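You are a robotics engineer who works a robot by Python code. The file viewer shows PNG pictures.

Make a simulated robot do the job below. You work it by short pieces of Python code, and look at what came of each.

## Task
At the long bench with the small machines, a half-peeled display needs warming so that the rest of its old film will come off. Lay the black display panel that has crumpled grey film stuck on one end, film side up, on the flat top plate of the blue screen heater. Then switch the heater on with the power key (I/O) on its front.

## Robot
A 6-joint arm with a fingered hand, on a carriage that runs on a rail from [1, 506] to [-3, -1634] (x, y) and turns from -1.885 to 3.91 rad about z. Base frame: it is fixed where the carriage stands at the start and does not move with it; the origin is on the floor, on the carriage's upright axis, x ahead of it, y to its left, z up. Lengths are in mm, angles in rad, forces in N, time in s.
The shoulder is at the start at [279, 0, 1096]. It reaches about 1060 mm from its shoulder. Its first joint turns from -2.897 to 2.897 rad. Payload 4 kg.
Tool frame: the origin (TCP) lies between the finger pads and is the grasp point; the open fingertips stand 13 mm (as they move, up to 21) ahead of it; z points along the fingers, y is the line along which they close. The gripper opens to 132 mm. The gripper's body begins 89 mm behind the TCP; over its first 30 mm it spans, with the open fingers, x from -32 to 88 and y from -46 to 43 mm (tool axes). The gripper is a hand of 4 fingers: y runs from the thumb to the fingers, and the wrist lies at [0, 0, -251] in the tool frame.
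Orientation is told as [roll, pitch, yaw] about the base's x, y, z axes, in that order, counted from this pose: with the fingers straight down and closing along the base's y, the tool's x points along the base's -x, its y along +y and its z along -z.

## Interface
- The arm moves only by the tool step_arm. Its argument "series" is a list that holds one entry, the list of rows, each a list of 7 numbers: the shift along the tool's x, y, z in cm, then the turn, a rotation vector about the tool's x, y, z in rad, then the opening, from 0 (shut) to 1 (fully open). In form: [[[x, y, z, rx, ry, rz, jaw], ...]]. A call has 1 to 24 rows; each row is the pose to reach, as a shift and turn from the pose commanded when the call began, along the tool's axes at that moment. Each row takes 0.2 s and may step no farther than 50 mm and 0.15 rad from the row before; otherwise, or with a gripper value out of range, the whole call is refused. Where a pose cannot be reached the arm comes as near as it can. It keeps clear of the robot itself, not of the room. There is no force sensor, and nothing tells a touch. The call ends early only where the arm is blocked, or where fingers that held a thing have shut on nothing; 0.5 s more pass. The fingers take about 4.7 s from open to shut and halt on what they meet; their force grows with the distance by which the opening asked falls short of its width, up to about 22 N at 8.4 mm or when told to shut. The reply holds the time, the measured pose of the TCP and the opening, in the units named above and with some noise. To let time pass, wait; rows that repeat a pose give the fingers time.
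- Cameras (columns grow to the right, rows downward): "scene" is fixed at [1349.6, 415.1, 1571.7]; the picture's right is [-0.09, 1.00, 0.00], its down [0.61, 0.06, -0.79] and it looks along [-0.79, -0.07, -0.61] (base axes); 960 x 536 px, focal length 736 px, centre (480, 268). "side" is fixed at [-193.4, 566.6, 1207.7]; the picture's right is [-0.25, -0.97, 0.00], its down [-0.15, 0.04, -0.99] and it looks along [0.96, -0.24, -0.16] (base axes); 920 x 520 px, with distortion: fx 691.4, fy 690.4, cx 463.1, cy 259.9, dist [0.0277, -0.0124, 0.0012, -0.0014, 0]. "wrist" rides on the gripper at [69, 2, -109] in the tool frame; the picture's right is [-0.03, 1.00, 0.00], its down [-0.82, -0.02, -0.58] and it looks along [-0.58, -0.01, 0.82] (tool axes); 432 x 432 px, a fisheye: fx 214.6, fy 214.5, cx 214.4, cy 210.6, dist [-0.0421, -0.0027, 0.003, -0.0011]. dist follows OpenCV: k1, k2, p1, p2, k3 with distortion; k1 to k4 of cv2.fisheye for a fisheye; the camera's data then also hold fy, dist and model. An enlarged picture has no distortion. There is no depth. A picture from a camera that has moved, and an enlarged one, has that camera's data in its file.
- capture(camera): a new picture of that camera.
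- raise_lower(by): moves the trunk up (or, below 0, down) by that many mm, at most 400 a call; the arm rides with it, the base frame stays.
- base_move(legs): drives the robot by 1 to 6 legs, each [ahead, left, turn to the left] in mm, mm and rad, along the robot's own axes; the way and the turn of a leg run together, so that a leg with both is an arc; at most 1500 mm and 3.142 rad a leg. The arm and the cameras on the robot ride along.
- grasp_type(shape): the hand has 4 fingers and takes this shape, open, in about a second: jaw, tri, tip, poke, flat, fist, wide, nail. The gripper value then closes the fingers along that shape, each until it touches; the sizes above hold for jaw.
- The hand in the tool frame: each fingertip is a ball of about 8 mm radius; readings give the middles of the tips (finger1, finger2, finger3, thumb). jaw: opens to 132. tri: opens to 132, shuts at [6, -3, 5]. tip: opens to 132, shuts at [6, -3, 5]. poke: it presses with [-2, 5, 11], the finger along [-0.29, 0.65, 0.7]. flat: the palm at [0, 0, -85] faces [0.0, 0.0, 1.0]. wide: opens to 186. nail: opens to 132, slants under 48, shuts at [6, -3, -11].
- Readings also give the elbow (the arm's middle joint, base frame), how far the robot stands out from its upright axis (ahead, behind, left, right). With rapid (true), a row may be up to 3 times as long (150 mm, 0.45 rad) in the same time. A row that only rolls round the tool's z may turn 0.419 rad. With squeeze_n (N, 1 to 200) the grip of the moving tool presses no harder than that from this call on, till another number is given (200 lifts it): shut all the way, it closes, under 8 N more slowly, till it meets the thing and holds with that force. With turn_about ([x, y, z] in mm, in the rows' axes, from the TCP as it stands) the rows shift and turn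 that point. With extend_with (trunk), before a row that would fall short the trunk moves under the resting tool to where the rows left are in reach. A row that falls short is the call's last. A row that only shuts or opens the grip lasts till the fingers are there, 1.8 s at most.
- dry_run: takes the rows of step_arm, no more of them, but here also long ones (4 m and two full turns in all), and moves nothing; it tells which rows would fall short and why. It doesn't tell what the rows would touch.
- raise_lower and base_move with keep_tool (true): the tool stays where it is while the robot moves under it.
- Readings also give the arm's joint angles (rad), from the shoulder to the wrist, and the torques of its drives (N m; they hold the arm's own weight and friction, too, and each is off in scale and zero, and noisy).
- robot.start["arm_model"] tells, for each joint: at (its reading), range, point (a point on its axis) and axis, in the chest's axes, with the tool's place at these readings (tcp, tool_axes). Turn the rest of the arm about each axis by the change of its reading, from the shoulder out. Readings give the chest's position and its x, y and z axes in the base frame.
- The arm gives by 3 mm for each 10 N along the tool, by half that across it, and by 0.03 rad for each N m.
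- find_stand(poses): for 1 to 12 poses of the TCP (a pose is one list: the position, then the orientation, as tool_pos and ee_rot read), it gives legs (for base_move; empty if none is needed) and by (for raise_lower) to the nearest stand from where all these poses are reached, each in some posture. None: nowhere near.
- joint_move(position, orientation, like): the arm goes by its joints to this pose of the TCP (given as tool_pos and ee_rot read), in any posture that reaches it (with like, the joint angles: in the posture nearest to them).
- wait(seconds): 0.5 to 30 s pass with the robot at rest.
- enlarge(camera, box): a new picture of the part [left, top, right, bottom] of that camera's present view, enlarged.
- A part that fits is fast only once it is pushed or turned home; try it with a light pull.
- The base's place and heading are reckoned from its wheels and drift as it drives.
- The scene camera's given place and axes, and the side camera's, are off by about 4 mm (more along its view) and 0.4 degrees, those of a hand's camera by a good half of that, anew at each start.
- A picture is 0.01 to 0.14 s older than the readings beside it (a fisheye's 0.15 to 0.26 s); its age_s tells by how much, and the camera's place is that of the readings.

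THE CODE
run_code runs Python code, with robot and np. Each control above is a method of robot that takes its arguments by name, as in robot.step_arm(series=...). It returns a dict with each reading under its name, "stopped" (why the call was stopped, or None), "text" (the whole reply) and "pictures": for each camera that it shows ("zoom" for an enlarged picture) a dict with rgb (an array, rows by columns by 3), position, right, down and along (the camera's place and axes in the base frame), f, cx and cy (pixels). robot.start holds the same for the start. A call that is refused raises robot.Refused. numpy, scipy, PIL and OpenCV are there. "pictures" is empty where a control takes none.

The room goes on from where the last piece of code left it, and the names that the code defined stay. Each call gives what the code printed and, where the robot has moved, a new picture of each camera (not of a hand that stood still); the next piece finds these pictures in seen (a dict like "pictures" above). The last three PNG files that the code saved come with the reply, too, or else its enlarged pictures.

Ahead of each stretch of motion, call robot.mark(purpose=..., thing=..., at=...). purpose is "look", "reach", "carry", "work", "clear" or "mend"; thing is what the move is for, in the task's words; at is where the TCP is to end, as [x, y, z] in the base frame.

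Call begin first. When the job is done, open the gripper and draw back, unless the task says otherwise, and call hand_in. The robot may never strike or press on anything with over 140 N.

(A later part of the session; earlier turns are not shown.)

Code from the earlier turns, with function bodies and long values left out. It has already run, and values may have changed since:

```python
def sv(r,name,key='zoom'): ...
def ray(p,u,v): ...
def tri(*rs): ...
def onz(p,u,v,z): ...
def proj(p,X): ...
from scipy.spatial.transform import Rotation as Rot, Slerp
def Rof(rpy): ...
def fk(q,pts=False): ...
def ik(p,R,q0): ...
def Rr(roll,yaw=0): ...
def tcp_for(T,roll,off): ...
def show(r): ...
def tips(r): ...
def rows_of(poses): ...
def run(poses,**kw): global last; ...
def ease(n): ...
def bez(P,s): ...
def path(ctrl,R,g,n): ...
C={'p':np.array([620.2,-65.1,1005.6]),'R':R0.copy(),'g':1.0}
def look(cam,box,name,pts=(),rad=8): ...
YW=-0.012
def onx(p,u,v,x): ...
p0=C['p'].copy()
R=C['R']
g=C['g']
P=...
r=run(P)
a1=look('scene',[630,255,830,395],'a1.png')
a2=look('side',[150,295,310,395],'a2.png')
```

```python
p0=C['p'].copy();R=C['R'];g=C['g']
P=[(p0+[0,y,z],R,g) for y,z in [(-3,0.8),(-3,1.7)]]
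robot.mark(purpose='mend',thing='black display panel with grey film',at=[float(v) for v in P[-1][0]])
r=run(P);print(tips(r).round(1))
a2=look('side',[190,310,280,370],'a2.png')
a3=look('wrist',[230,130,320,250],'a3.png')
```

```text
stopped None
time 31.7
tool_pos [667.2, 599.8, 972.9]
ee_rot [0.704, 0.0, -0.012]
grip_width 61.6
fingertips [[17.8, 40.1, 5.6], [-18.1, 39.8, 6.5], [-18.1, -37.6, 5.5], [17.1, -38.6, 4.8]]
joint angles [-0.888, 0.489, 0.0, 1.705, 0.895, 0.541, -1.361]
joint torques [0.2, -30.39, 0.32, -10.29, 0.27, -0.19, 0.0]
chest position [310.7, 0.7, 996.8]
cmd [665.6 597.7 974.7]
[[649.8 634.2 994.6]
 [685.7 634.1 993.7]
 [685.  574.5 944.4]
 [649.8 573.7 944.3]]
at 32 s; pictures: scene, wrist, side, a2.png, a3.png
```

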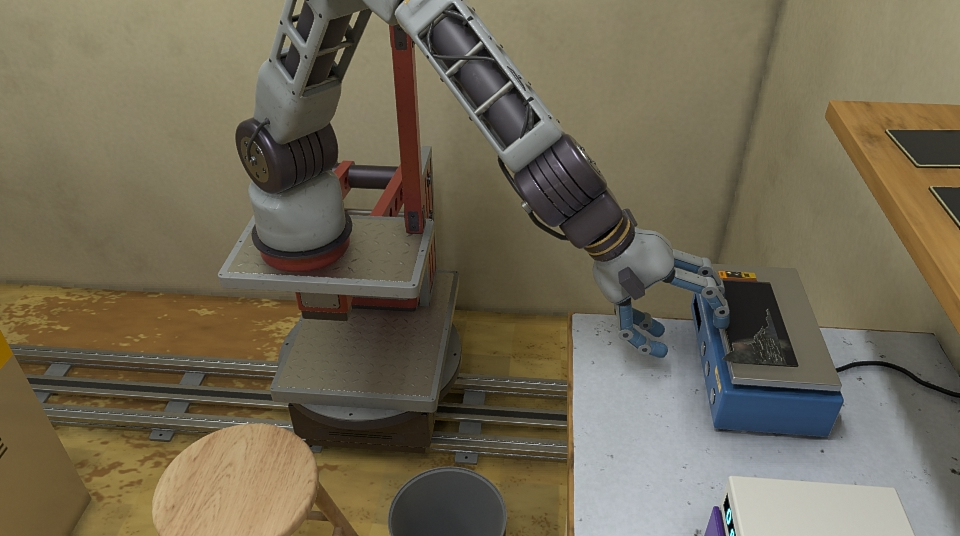

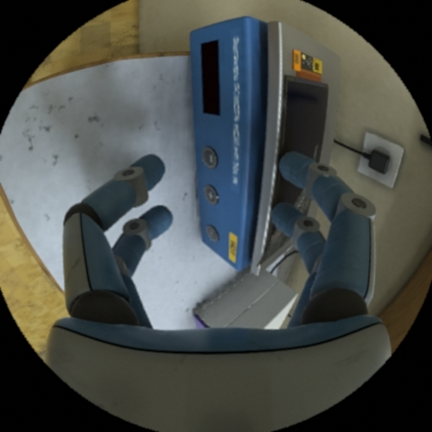

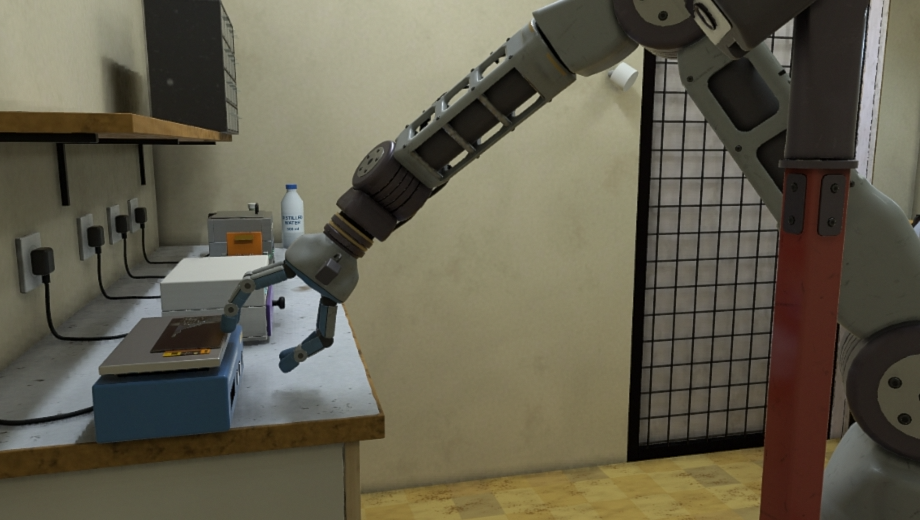

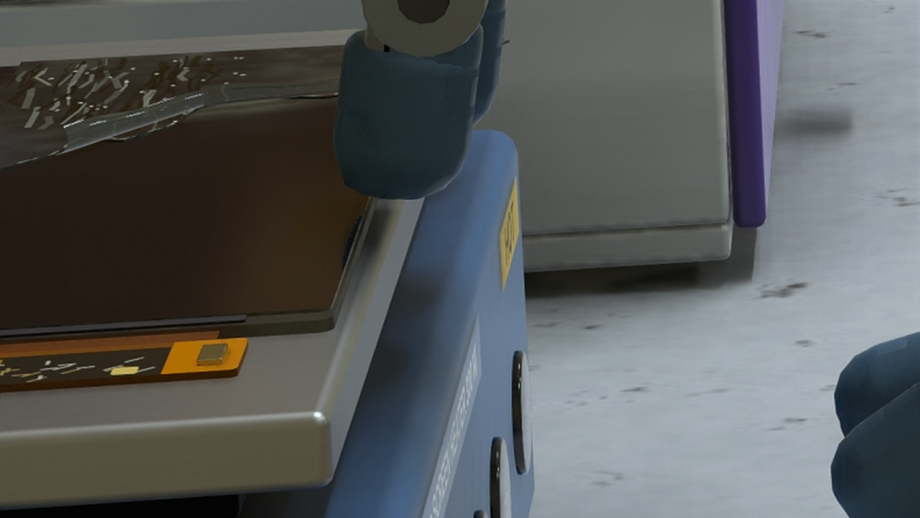

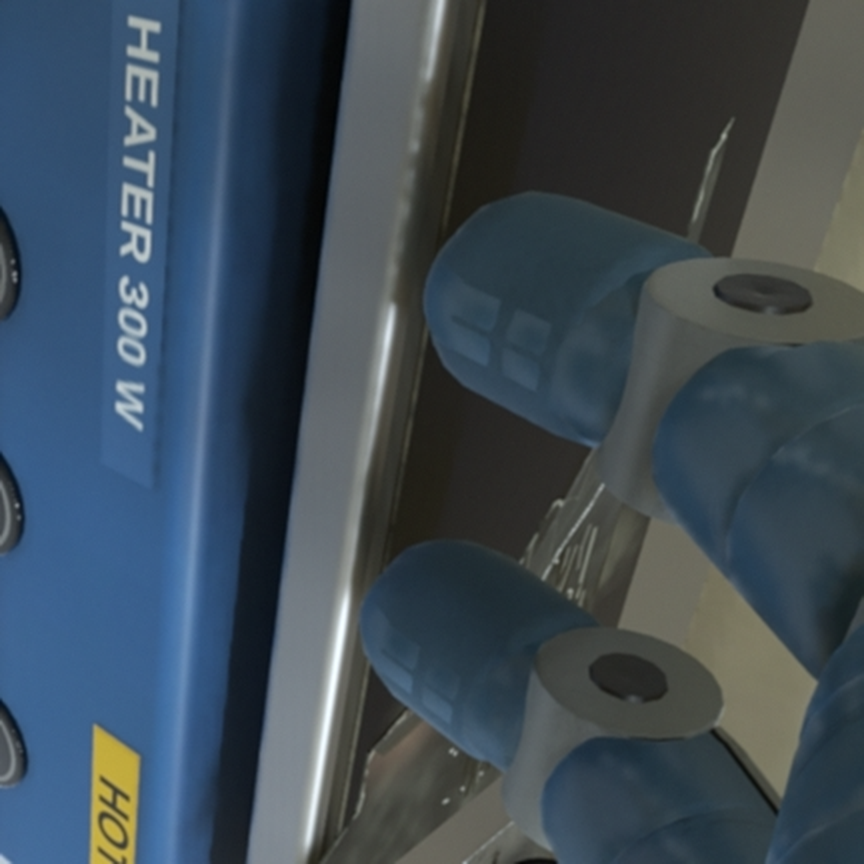

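```python
print('tip bottom',onx(a2,400,199,651),'front',onx(a2,334,140,654))
print('panel corner',onx(a2,332,314,601),onx(a2,332,330,601),'plate',onx(a2,320,415,564.4))
a1=look('scene',[680,280,770,345],'a1.png',tips(r)+[4.5,1.5,1.8])
```

```text
tip bottom [651.  640.  991.8] front [ 654.   648.5 1000. ]
panel corner [601.  644.8 989.8] [601.  644.9 987.7] plate [564.4 643.3 987. ]
at 32 s; pictures: a1.png
```

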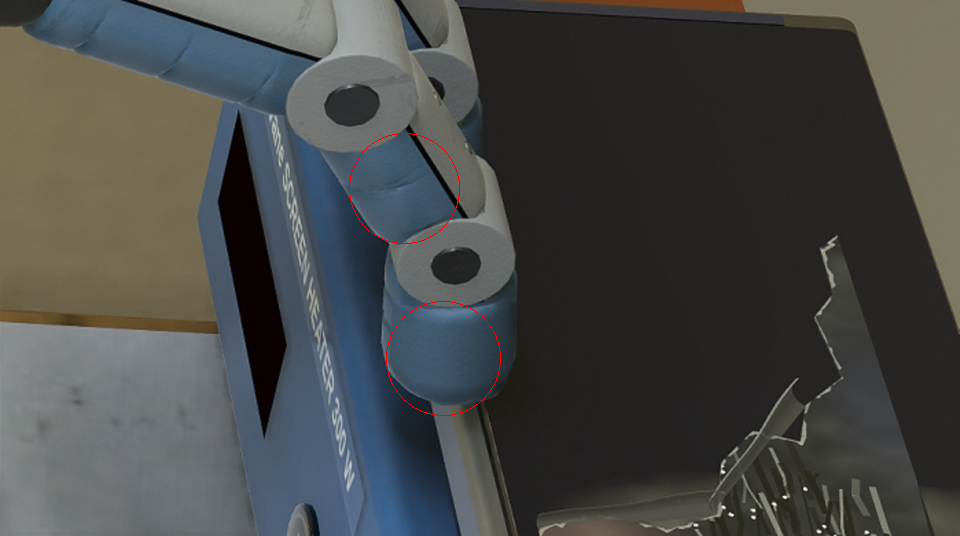

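```python
p0=C['p'].copy();R=C['R'];g=C['g']
P=[(p0+[0,y,z],R,g) for y,z in [(4,0.3),(8,-0.5),(10,-2.3),(13,-2.5),(16,-2.5),(19,-2.5)]]
robot.mark(purpose='work',thing='black display panel with grey film',at=[float(v) for v in p0+[0,29,-2.5]])
r=run(P);print(tips(r).round(1))
a1=look('scene',[630,255,830,395],'a1.png')
a2=look('side',[170,310,260,370],'a2.png')
```

```text
stopped None
time 33.2
tool_pos [667.6, 617.2, 973.3]
ee_rot [0.709, -0.001, -0.013]
grip_width 60.6
fingertips [[18.2, 39.4, 5.5], [-18.3, 38.3, 4.9], [-18.1, -37.6, 5.5], [17.1, -38.6, 4.8]]
joint angles [-0.908, 0.517, 0.0, 1.662, 0.876, 0.538, -1.325]
joint torques [-0.4, -28.06, 0.3, -8.58, 0.07, -0.08, -0.06]
chest position [310.6, 0.5, 996.9]
cmd [665.6 616.7 972.2]
[[649.8 650.9 994.8]
 [686.3 649.2 994.5]
 [685.4 592.  944.7]
 [650.2 591.3 944.5]]
at 33 s; pictures: scene, wrist, side, a1.png, a2.png
```

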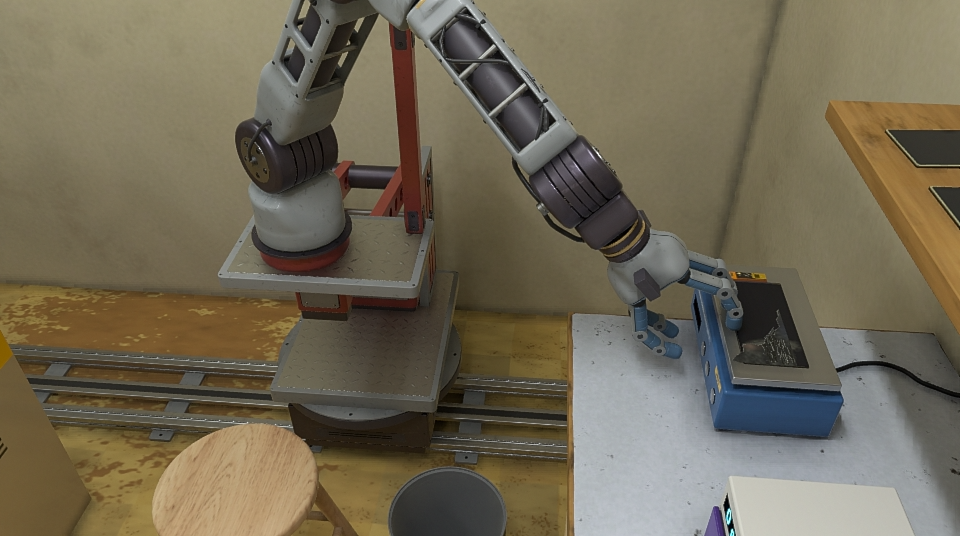

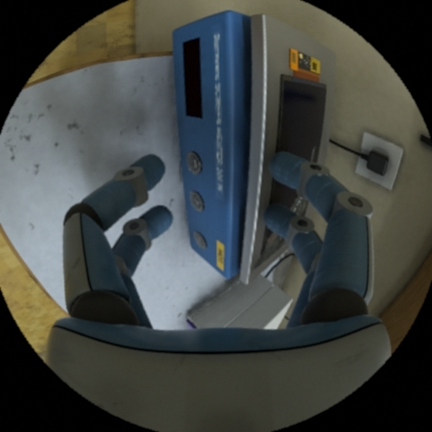

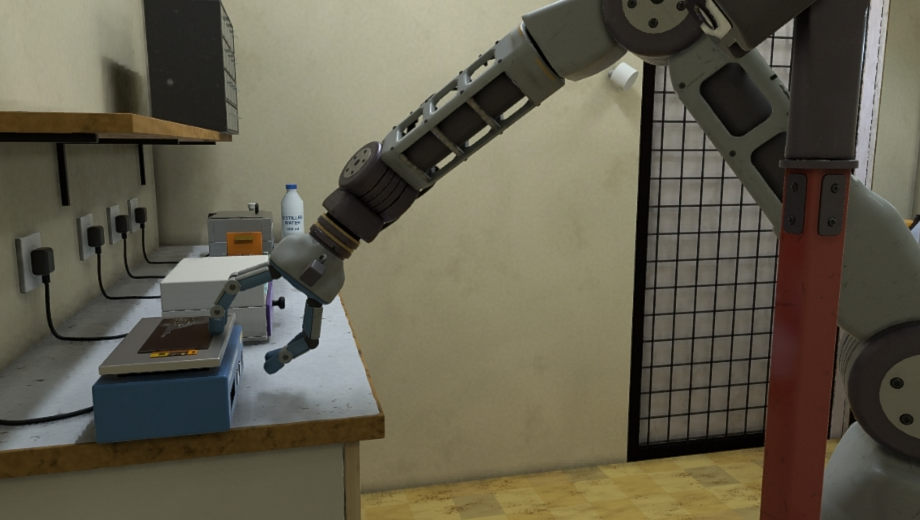

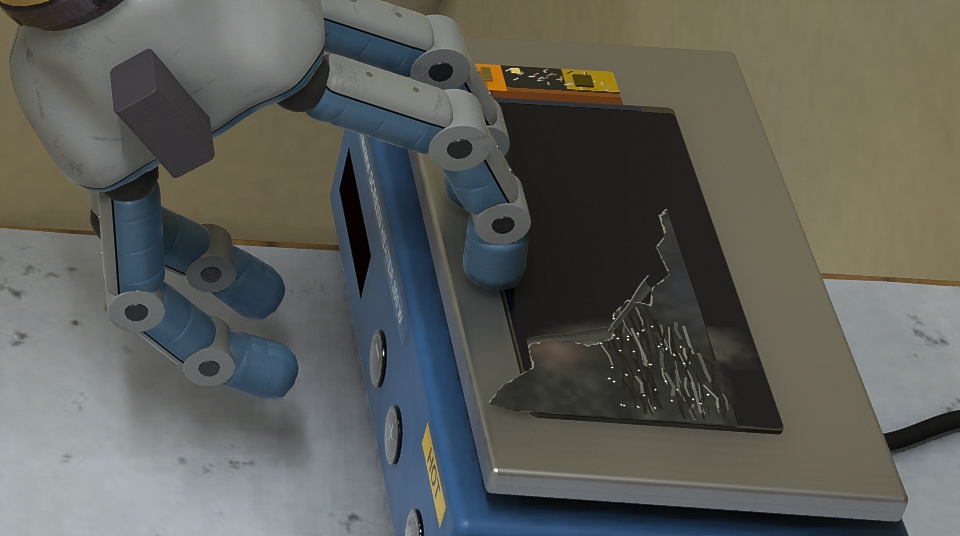

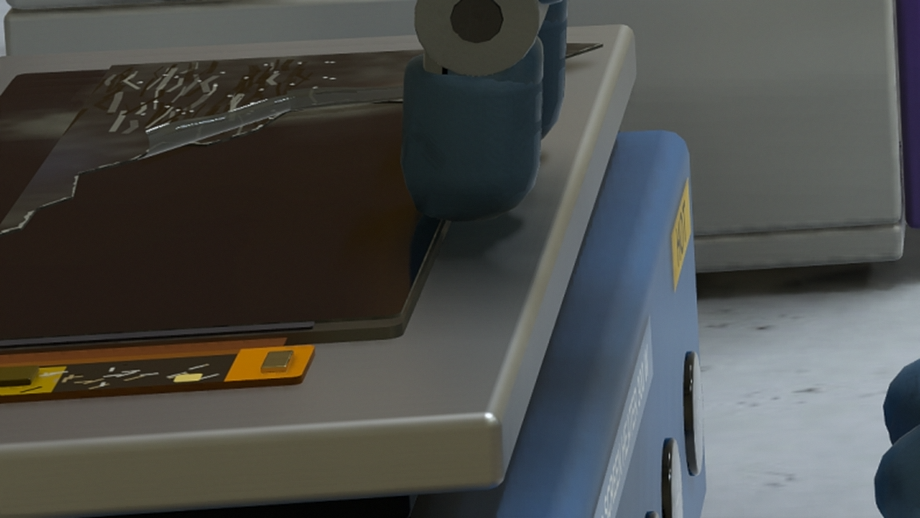

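```python
p0=C['p'].copy();R=C['R'];g=C['g']
robot.mark(purpose='work',thing='black display panel with grey film',at=[float(v) for v in p0+[0,5,0]])
r=run([(p0+[0,2.5,0],R,g),(p0+[0,5,0],R,g)])
tgt=np.array([738,540,990.])
robot.mark(purpose='reach',thing='power key (I/O) of the blue screen heater',at=[float(v) for v in tgt])
p0=C['p'].copy()
r=run(path([p0+[0,-20,22],[700,555,998],tgt],Rr(0.78,YW),g,9))
r=robot.grasp_type(shape='poke');show(r);print(tips(r).round(1))
a1=look('scene',[580,310,780,440],'a1.png',tips(r)+[4.5,1.5,1.8])
a2=look('side',[210,280,410,410],'a2.png',tips(r)+[4.5,1.5,1.8])
a3=look('wrist',[120,90,320,290],'a3.png',tips(r))
```

```text
stopped None
time 33.9
tool_pos [667.6, 624.8, 973.7]
ee_rot [0.711, -0.001, -0.013]
grip_width 60.2
fingertips [[18.4, 38.7, 4.7], [-18.7, 38.2, 4.3], [-18.1, -37.6, 5.5], [17.1, -38.6, 4.8]]
joint angles [-0.915, 0.525, 0.0, 1.644, 0.871, 0.536, -1.311]
joint torques [-0.45, -26.57, 0.21, -7.81, -0.05, -0.03, -0.03]
chest position [310.6, 0.4, 996.9]
cmd [665.6 621.7 972.2]
stopped None
time 36.2
tool_pos [737.9, 543.8, 988.6]
ee_rot [0.782, 0.003, -0.013]
grip_width 59.8
fingertips [[17.8, 38.3, 6.0], [-18.3, 37.0, 5.1], [-18.1, -37.6, 5.5], [17.1, -38.6, 4.8]]
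joint angles [-0.709, 0.483, 0.0, 1.709, 1.047, 0.66, -1.616]
joint torques [0.39, -29.72, 0.23, -10.94, 0.29, 0.12, 0.02]
chest position [310.8, 0.6, 996.8]
cmd [738. 540. 990.]
stopped None
time 37.8
tool_pos [738.2, 543.6, 988.6]
ee_rot [0.782, 0.003, -0.013]
grip_width 0.2
fingertips [[17.4, 10.8, -31.1], [-17.5, 10.9, -31.7], [-18.7, -9.8, -29.5], [1.4, -1.1, 4.1]]
joint angles [-0.709, 0.483, 0.0, 1.709, 1.045, 0.66, -1.614]
joint torques [0.0, -29.95, 0.24, -10.63, 0.32, 0.12, 0.02]
chest position [310.7, 0.6, 996.8]
[[ 720.7  529.6 1018.3]
 [ 755.6  528.8 1018.7]
 [ 756.6  515.6 1002.6]
 [ 736.8  545.7  984.9]]
at 38 s; pictures: scene, wrist, side, a1.png, a2.png, a3.png
```

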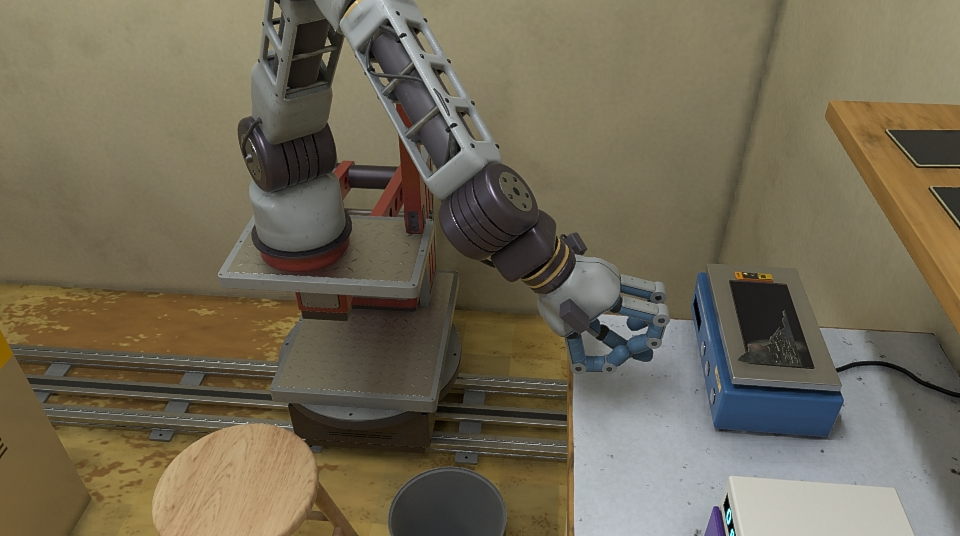

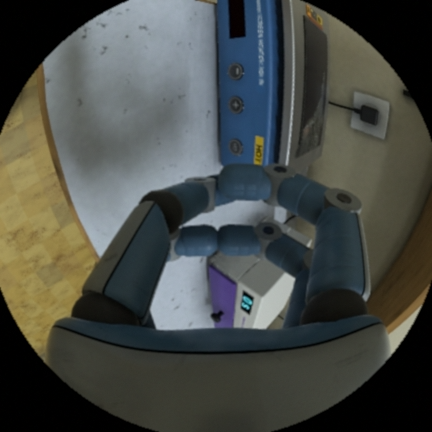

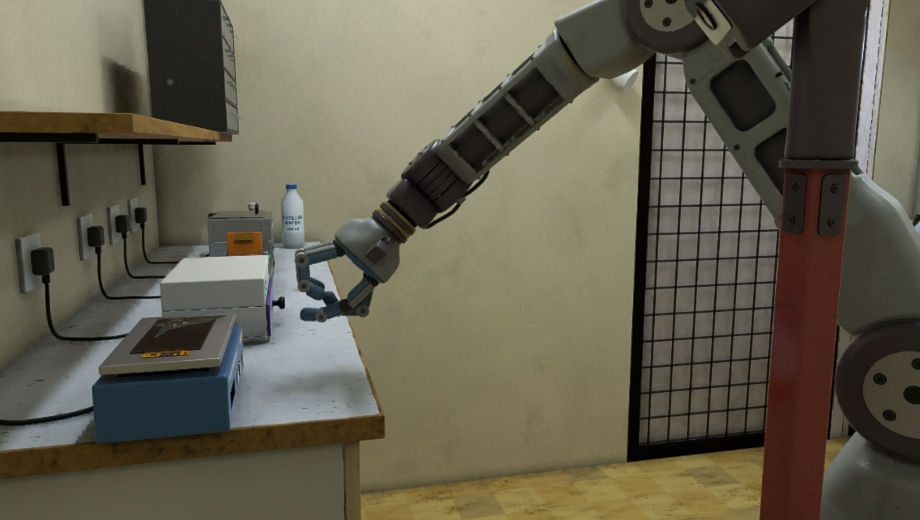

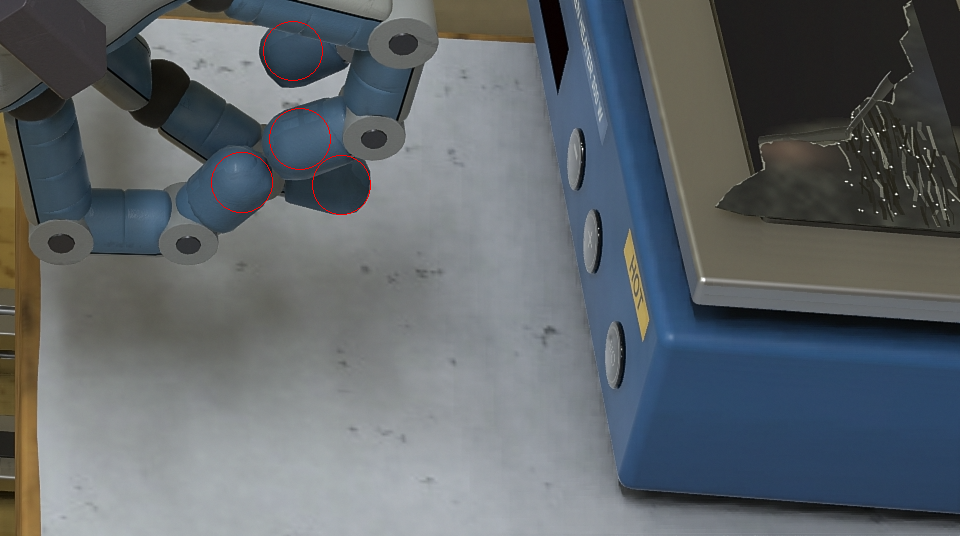

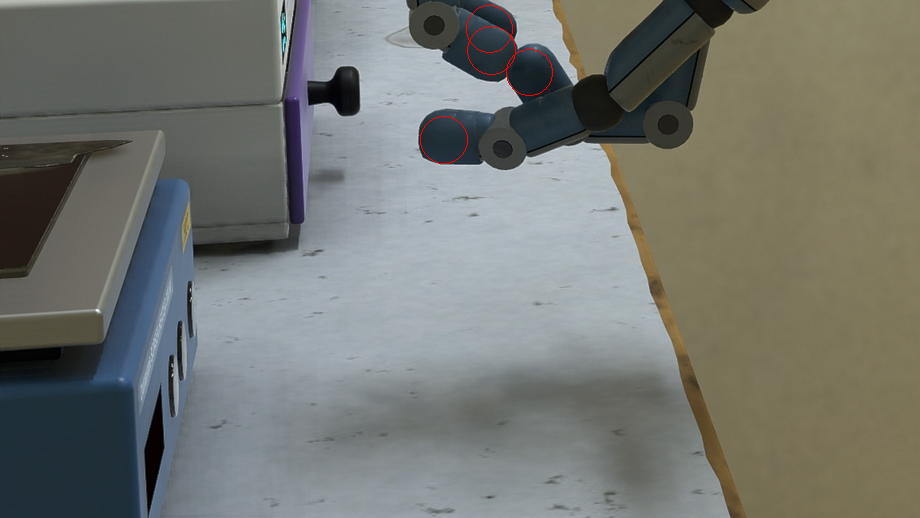

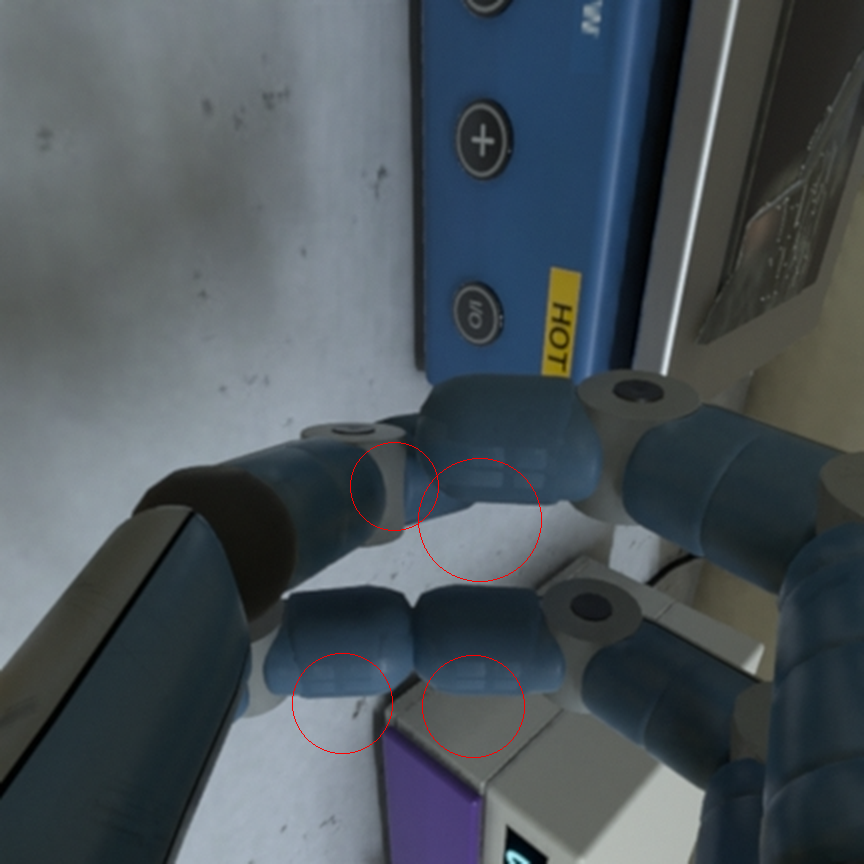

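```python
a4=look('side',[280,235,400,335],'a4.png')
K={'f1 distal':onx(a2,434,24,716),'f2 distal':onx(a1,373,139,769),'f2 mid':onx(a1,402,43,770),'f3 mid(scene)':onx(a1,61,243,771),'f3 mid(side)':onx(a2,668,124,752),'f3 dist':onx(a1,188,244,770),'thumb dist':onx(a2,502,149,726)}
T=tips(r)[3]+[4.5,1.5,1.8];print('thumb',T, tri(ray(a1,342,185),ray(a2,444,138)))
print('key',tri(ray(a1,612,355),ray(a2,193,309)), 'k1',tri(ray(a1,575,159),ray(a2,175,386)))
o,d=ray(a3,476/2,313/2);print('key wrist',o+d*(629-o[1])/d[1])
for dr in (0,.15,.2,.25,.3):
    Rx=Rot.from_rotvec([dr,0,0]).as_matrix();print(dr,{k:tuple((Rx@(v-T))[1:].round(1).tolist()) for k,v in K.items()})
```

```text
thumb [741.31648692 547.22697812 986.72007396] (array([741.7, 547.3, 987.3]), [0.0, 0.0])
key (array([745.4, 630.5, 932.1]), [1.1, 1.1]) k1 (array([665.6, 631.7, 931.4]), [0.8, 0.8])
key wrist [737.8898985  629.         933.42613825]
0 {'f1 distal': (2.5, 45.1), 'f2 distal': (-0.3, 43.8), 'f2 mid': (1.8, 77.9), 'f3 mid(scene)': (-76.5, 1.0), 'f3 mid(side)': (-76.7, -1.4), 'f3 dist': (-43.1, 2.7), 'thumb dist': (-18.4, -0.6)}
0.15 {'f1 distal': (-4.3, 44.9), 'f2 distal': (-6.9, 43.2), 'f2 mid': (-9.9, 77.3), 'f3 mid(scene)': (-75.8, -10.5), 'f3 mid(side)': (-75.7, -12.9), 'f3 dist': (-43.0, -3.8), 'thumb dist': (-18.1, -3.4)}
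0.2 {'f1 distal': (-6.5, 44.7), 'f2 distal': (-9.0, 42.8), 'f2 mid': (-13.7, 76.7), 'f3 mid(scene)': (-75.2, -14.2), 'f3 mid(side)': (-74.9, -16.6), 'f3 dist': (-42.8, -5.9), 'thumb dist': (-17.9, -4.3)}
0.25 {'f1 distal': (-8.8, 44.3), 'f2 distal': (-11.1, 42.3), 'f2 mid': (-17.5, 75.9), 'f3 mid(scene)': (-74.4, -18.0), 'f3 mid(side)': (-74.0, -20.4), 'f3 dist': (-42.4, -8.1), 'thumb dist': (-17.7, -5.2)}
0.3 {'f1 distal': (-11.0, 43.8), 'f2 distal': (-13.3, 41.7), 'f2 mid': (-21.3, 74.9), 'f3 mid(scene)': (-73.4, -21.7), 'f3 mid(side)': (-72.9, -24.0), 'f3 dist': (-42.0, -10.2), 'thumb dist': (-17.4, -6.0)}
at 38 s; pictures: a4.png
```

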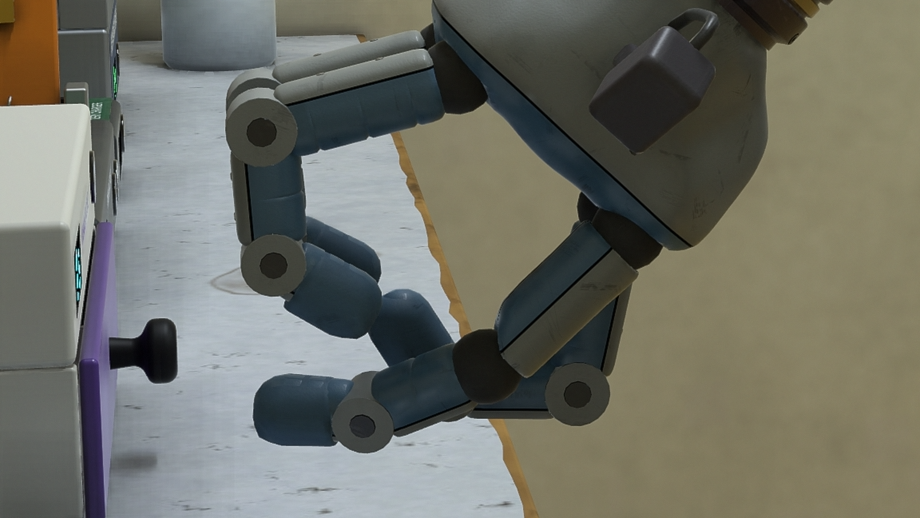

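```python
C['p']=np.array([738.1,543.3,988.7]);C['R']=Rof([0.782,0.002,-0.013]);C['g']=1.0
RK=Rr(0.91,YW);TO=np.array([1.4,-1.1,4.1])
pk=np.array([739.5,610,930.5])-RK@TO
robot.mark(purpose='reach',thing='power key (I/O) of the blue screen heater',at=[float(v) for v in pk])
r=run(path([pk+[0,-35,2],pk],RK,1,9));print(tips(r).round(1))
a1=look('scene',[640,340,760,430],'a1.png',tips(r)[3:]+[4.9,1.6,2.4])
a2=look('side',[210,320,340,410],'a2.png',tips(r)[3:]+[4.9,1.6,2.4])
a3=look('wrist',[130,60,310,240],'a3.png')
```

```text
stopped None
time 39.9
tool_pos [741.7, 605.1, 933.4]
ee_rot [0.905, 0.0, -0.009]
grip_width 0.2
fingertips [[17.5, 12.0, -32.2], [-17.7, 10.8, -32.6], [-17.9, -11.5, -32.8], [0.0, 0.0, 5.1]]
joint angles [-0.759, 0.646, 0.0, 1.662, 1.414, 0.609, -1.948]
joint torques [0.32, -34.01, 0.24, -9.81, 0.41, 0.32, -0.05]
chest position [310.7, 0.6, 996.8]
cmd [740.9 607.4 933.9]
[[724.  587.3 962.7]
 [759.2 586.  962. ]
 [759.3 572.  944.6]
 [741.7 609.1 930.2]]
at 40 s; pictures: scene, wrist, side, a1.png, a2.png, a3.png
```

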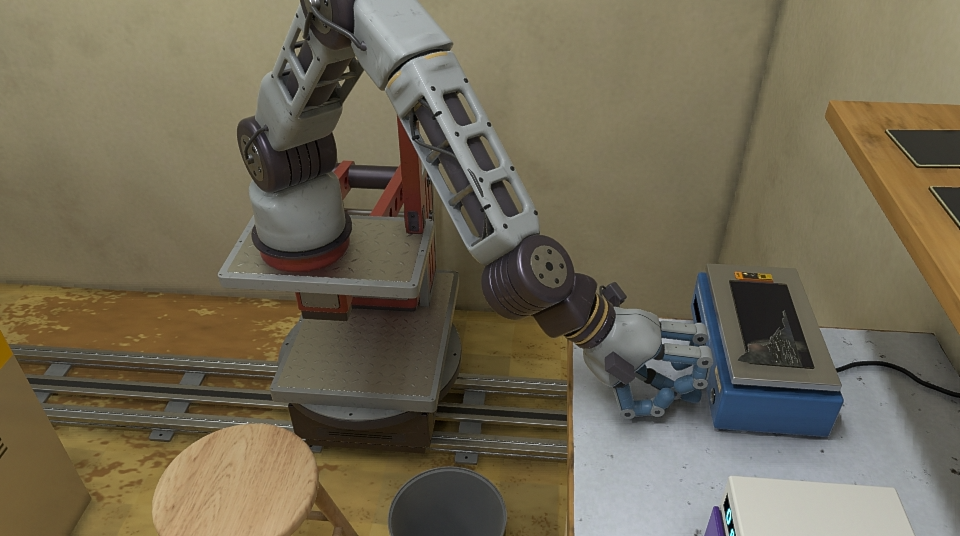

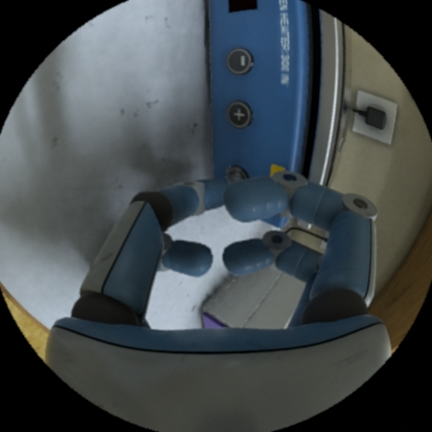

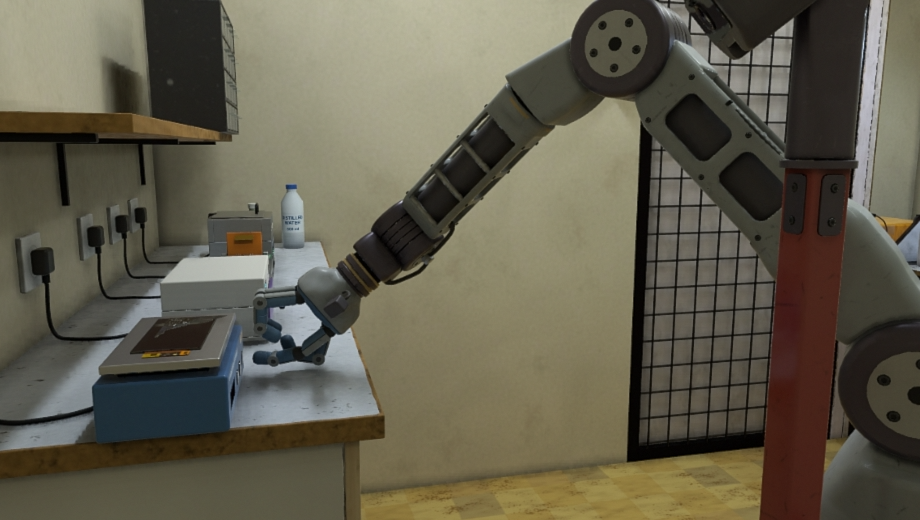

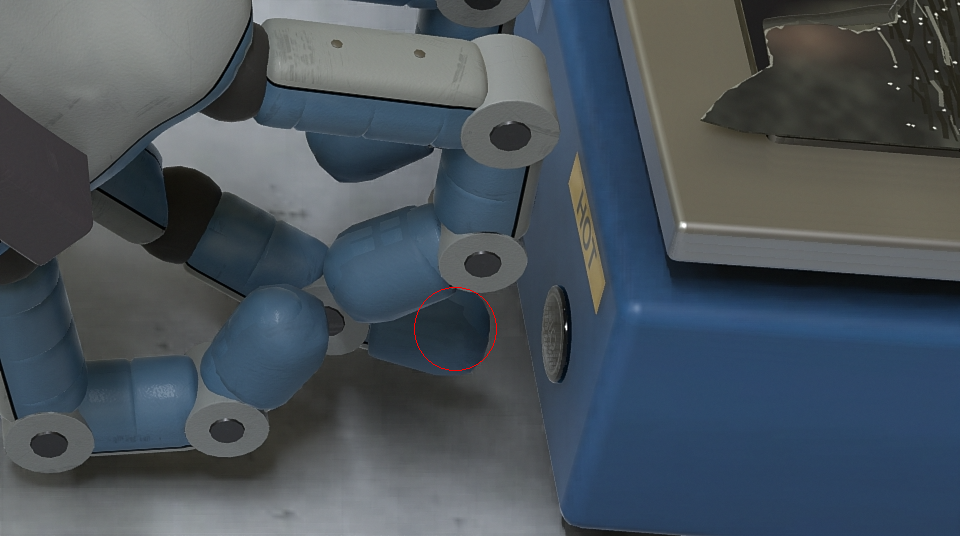

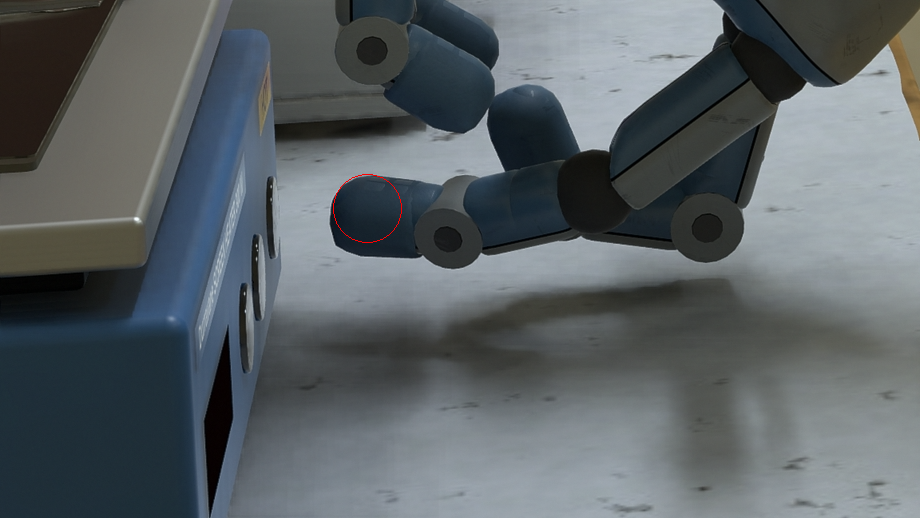

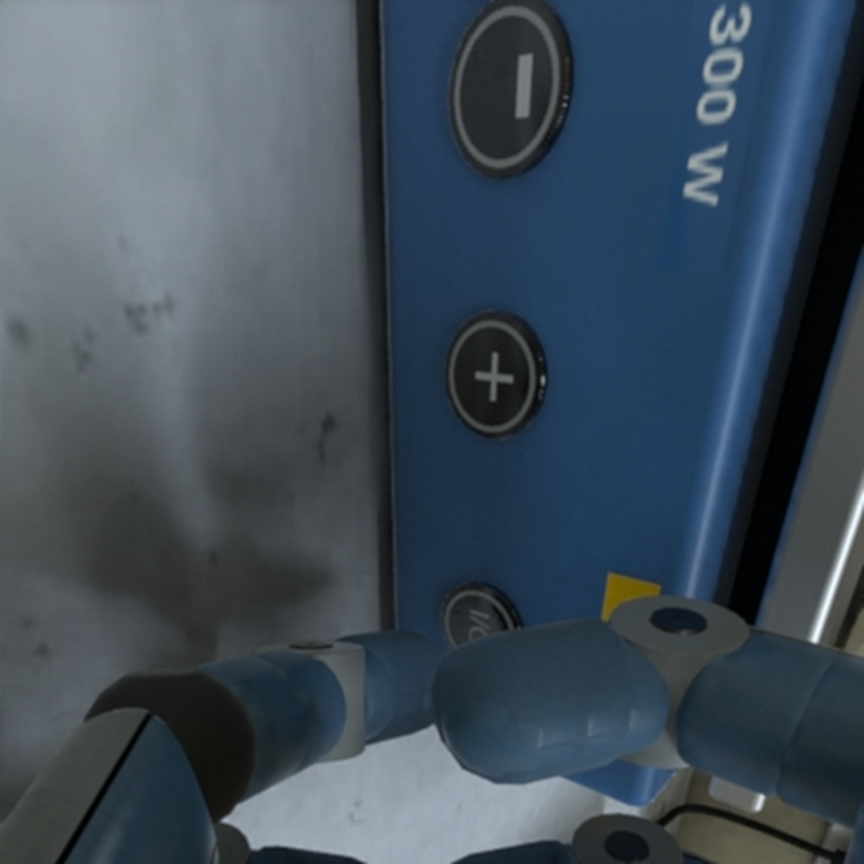

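```python
print('tip end',tri(ray(a1,490,335),ray(a2,331,216)),'key',tri(ray(a1,553,333),ray(a2,275,218)))
p0=C['p'].copy()
P=[(p0+[-0.5*min(1,y/10),y,0.5*min(1,y/10)],RK,1) for y in (4,8,11,13,14.5,15.2)]
robot.mark(purpose='work',thing='power key (I/O) of the blue screen heater',at=[float(v) for v in P[-1][0]])
r=run(P);print(tips(r).round(1))
a1=look('scene',[650,295,790,430],'a1.png')
a2=look('side',[210,330,310,410],'a2.png')
a3=look('wrist',[160,0,300,110],'a3.png')
```

```text
tip end (array([746.1, 618.4, 931.4]), [0.7, 0.7]) key (array([745.1, 630.6, 932.1]), [0.9, 0.9])
stopped None
time 41.5
tool_pos [742.5, 618.5, 933.7]
ee_rot [0.905, 0.0, -0.011]
grip_width 0.2
fingertips [[17.5, 12.0, -32.2], [-17.7, 10.8, -32.6], [-17.9, -11.5, -32.8], [-1.2, -1.3, 4.4]]
joint angles [-0.777, 0.663, 0.0, 1.627, 1.395, 0.599, -1.909]
joint torques [-2.61, -34.23, 0.22, -11.34, 0.57, 0.48, 0.04]
chest position [310.7, 0.3, 996.8]
cmd [740.4 622.6 934.4]
[[724.8 600.8 963. ]
 [760.  599.3 962.3]
 [760.  585.4 944.9]
 [743.7 621.1 930. ]]
at 42 s; pictures: scene, wrist, side, a1.png, a2.png, a3.png
```

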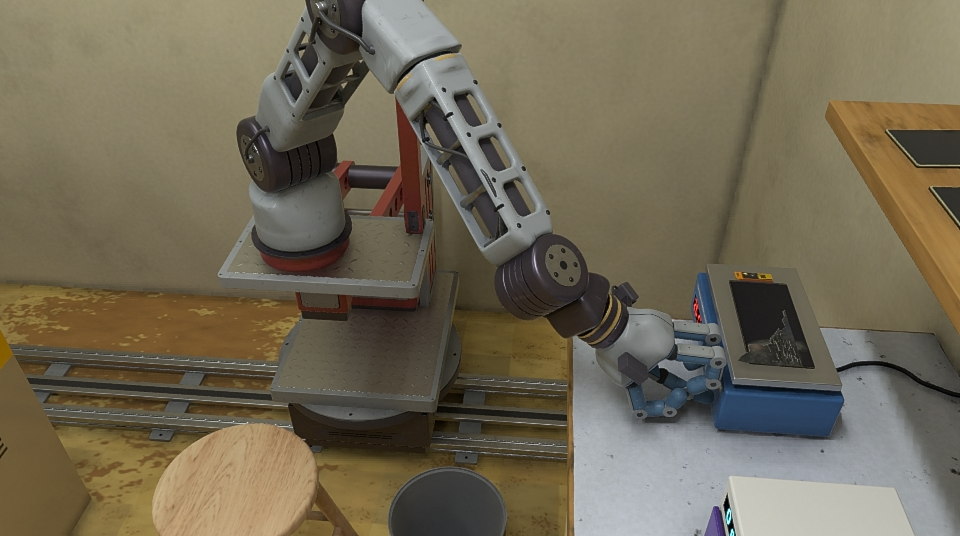

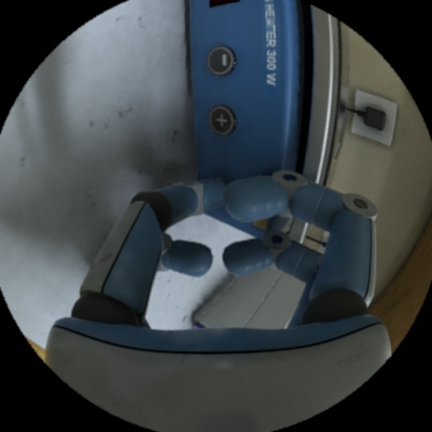

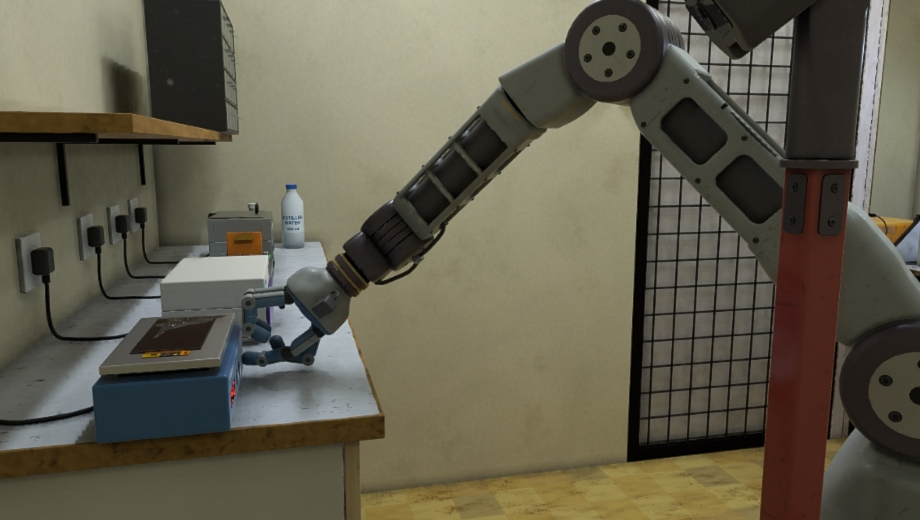

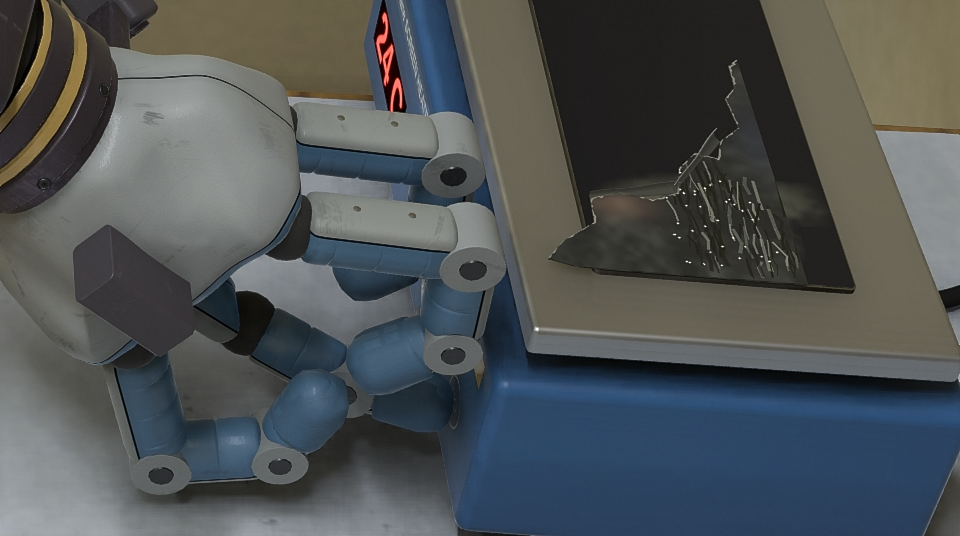

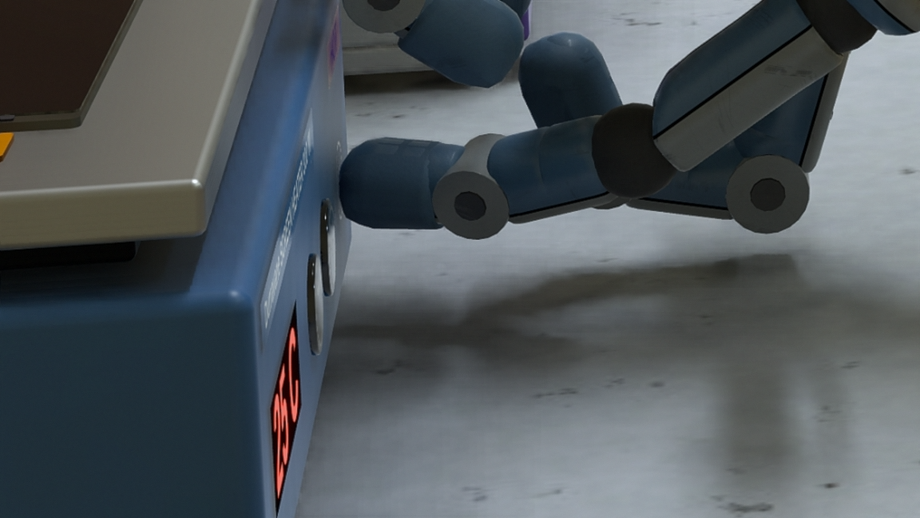

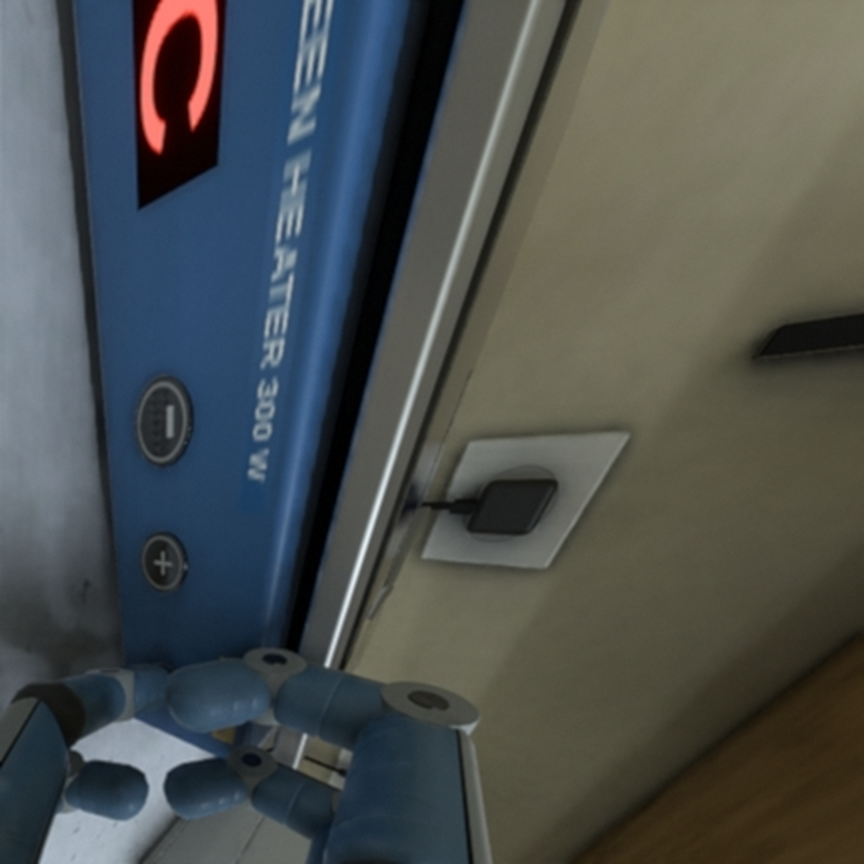

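```python
p0=C['p'].copy();tgt=np.array([720,430,1030.])
robot.mark(purpose='clear',thing='power key (I/O) of the blue screen heater',at=[float(v) for v in tgt])
r=run(path([p0+[0,-90,0],tgt],RK,1,10))
r=robot.grasp_type(shape='jaw');show(r)
a1=look('scene',[660,250,860,440],'a1.png')
a2=look('side',[85,300,265,450],'a2.png')
a3=look('wrist',[190,30,330,190],'a3.png')
```

```text
stopped None
time 44.1
tool_pos [721.0, 428.4, 1028.4]
ee_rot [0.908, 0.0, -0.011]
grip_width 0.2
fingertips [[17.5, 12.0, -32.2], [-17.7, 10.8, -32.6], [-17.9, -11.5, -32.8], [0.3, 0.1, 5.3]]
joint angles [-0.515, 0.278, 0.0, 1.988, 1.262, 0.798, -1.955]
joint torques [0.48, -24.23, 0.32, -10.45, 0.39, 0.53, 0.01]
chest position [310.8, 0.7, 996.8]
cmd [ 720.  430. 1030.]
stopped None
time 45.0
tool_pos [721.1, 428.5, 1028.7]
ee_rot [0.907, -0.001, -0.011]
grip_width 130.2
fingertips [[17.5, 71.9, 5.0], [-18.0, 73.2, 5.5], [-17.2, -72.7, 5.4], [16.1, -74.0, 6.3]]
joint angles [-0.515, 0.278, 0.0, 1.988, 1.26, 0.798, -1.953]
joint torques [0.08, -23.45, 0.26, -10.01, 0.45, 0.43, -0.03]
chest position [310.7, 0.6, 996.8]
at 45 s; pictures: scene, wrist, side, a1.png, a2.png, a3.png
```

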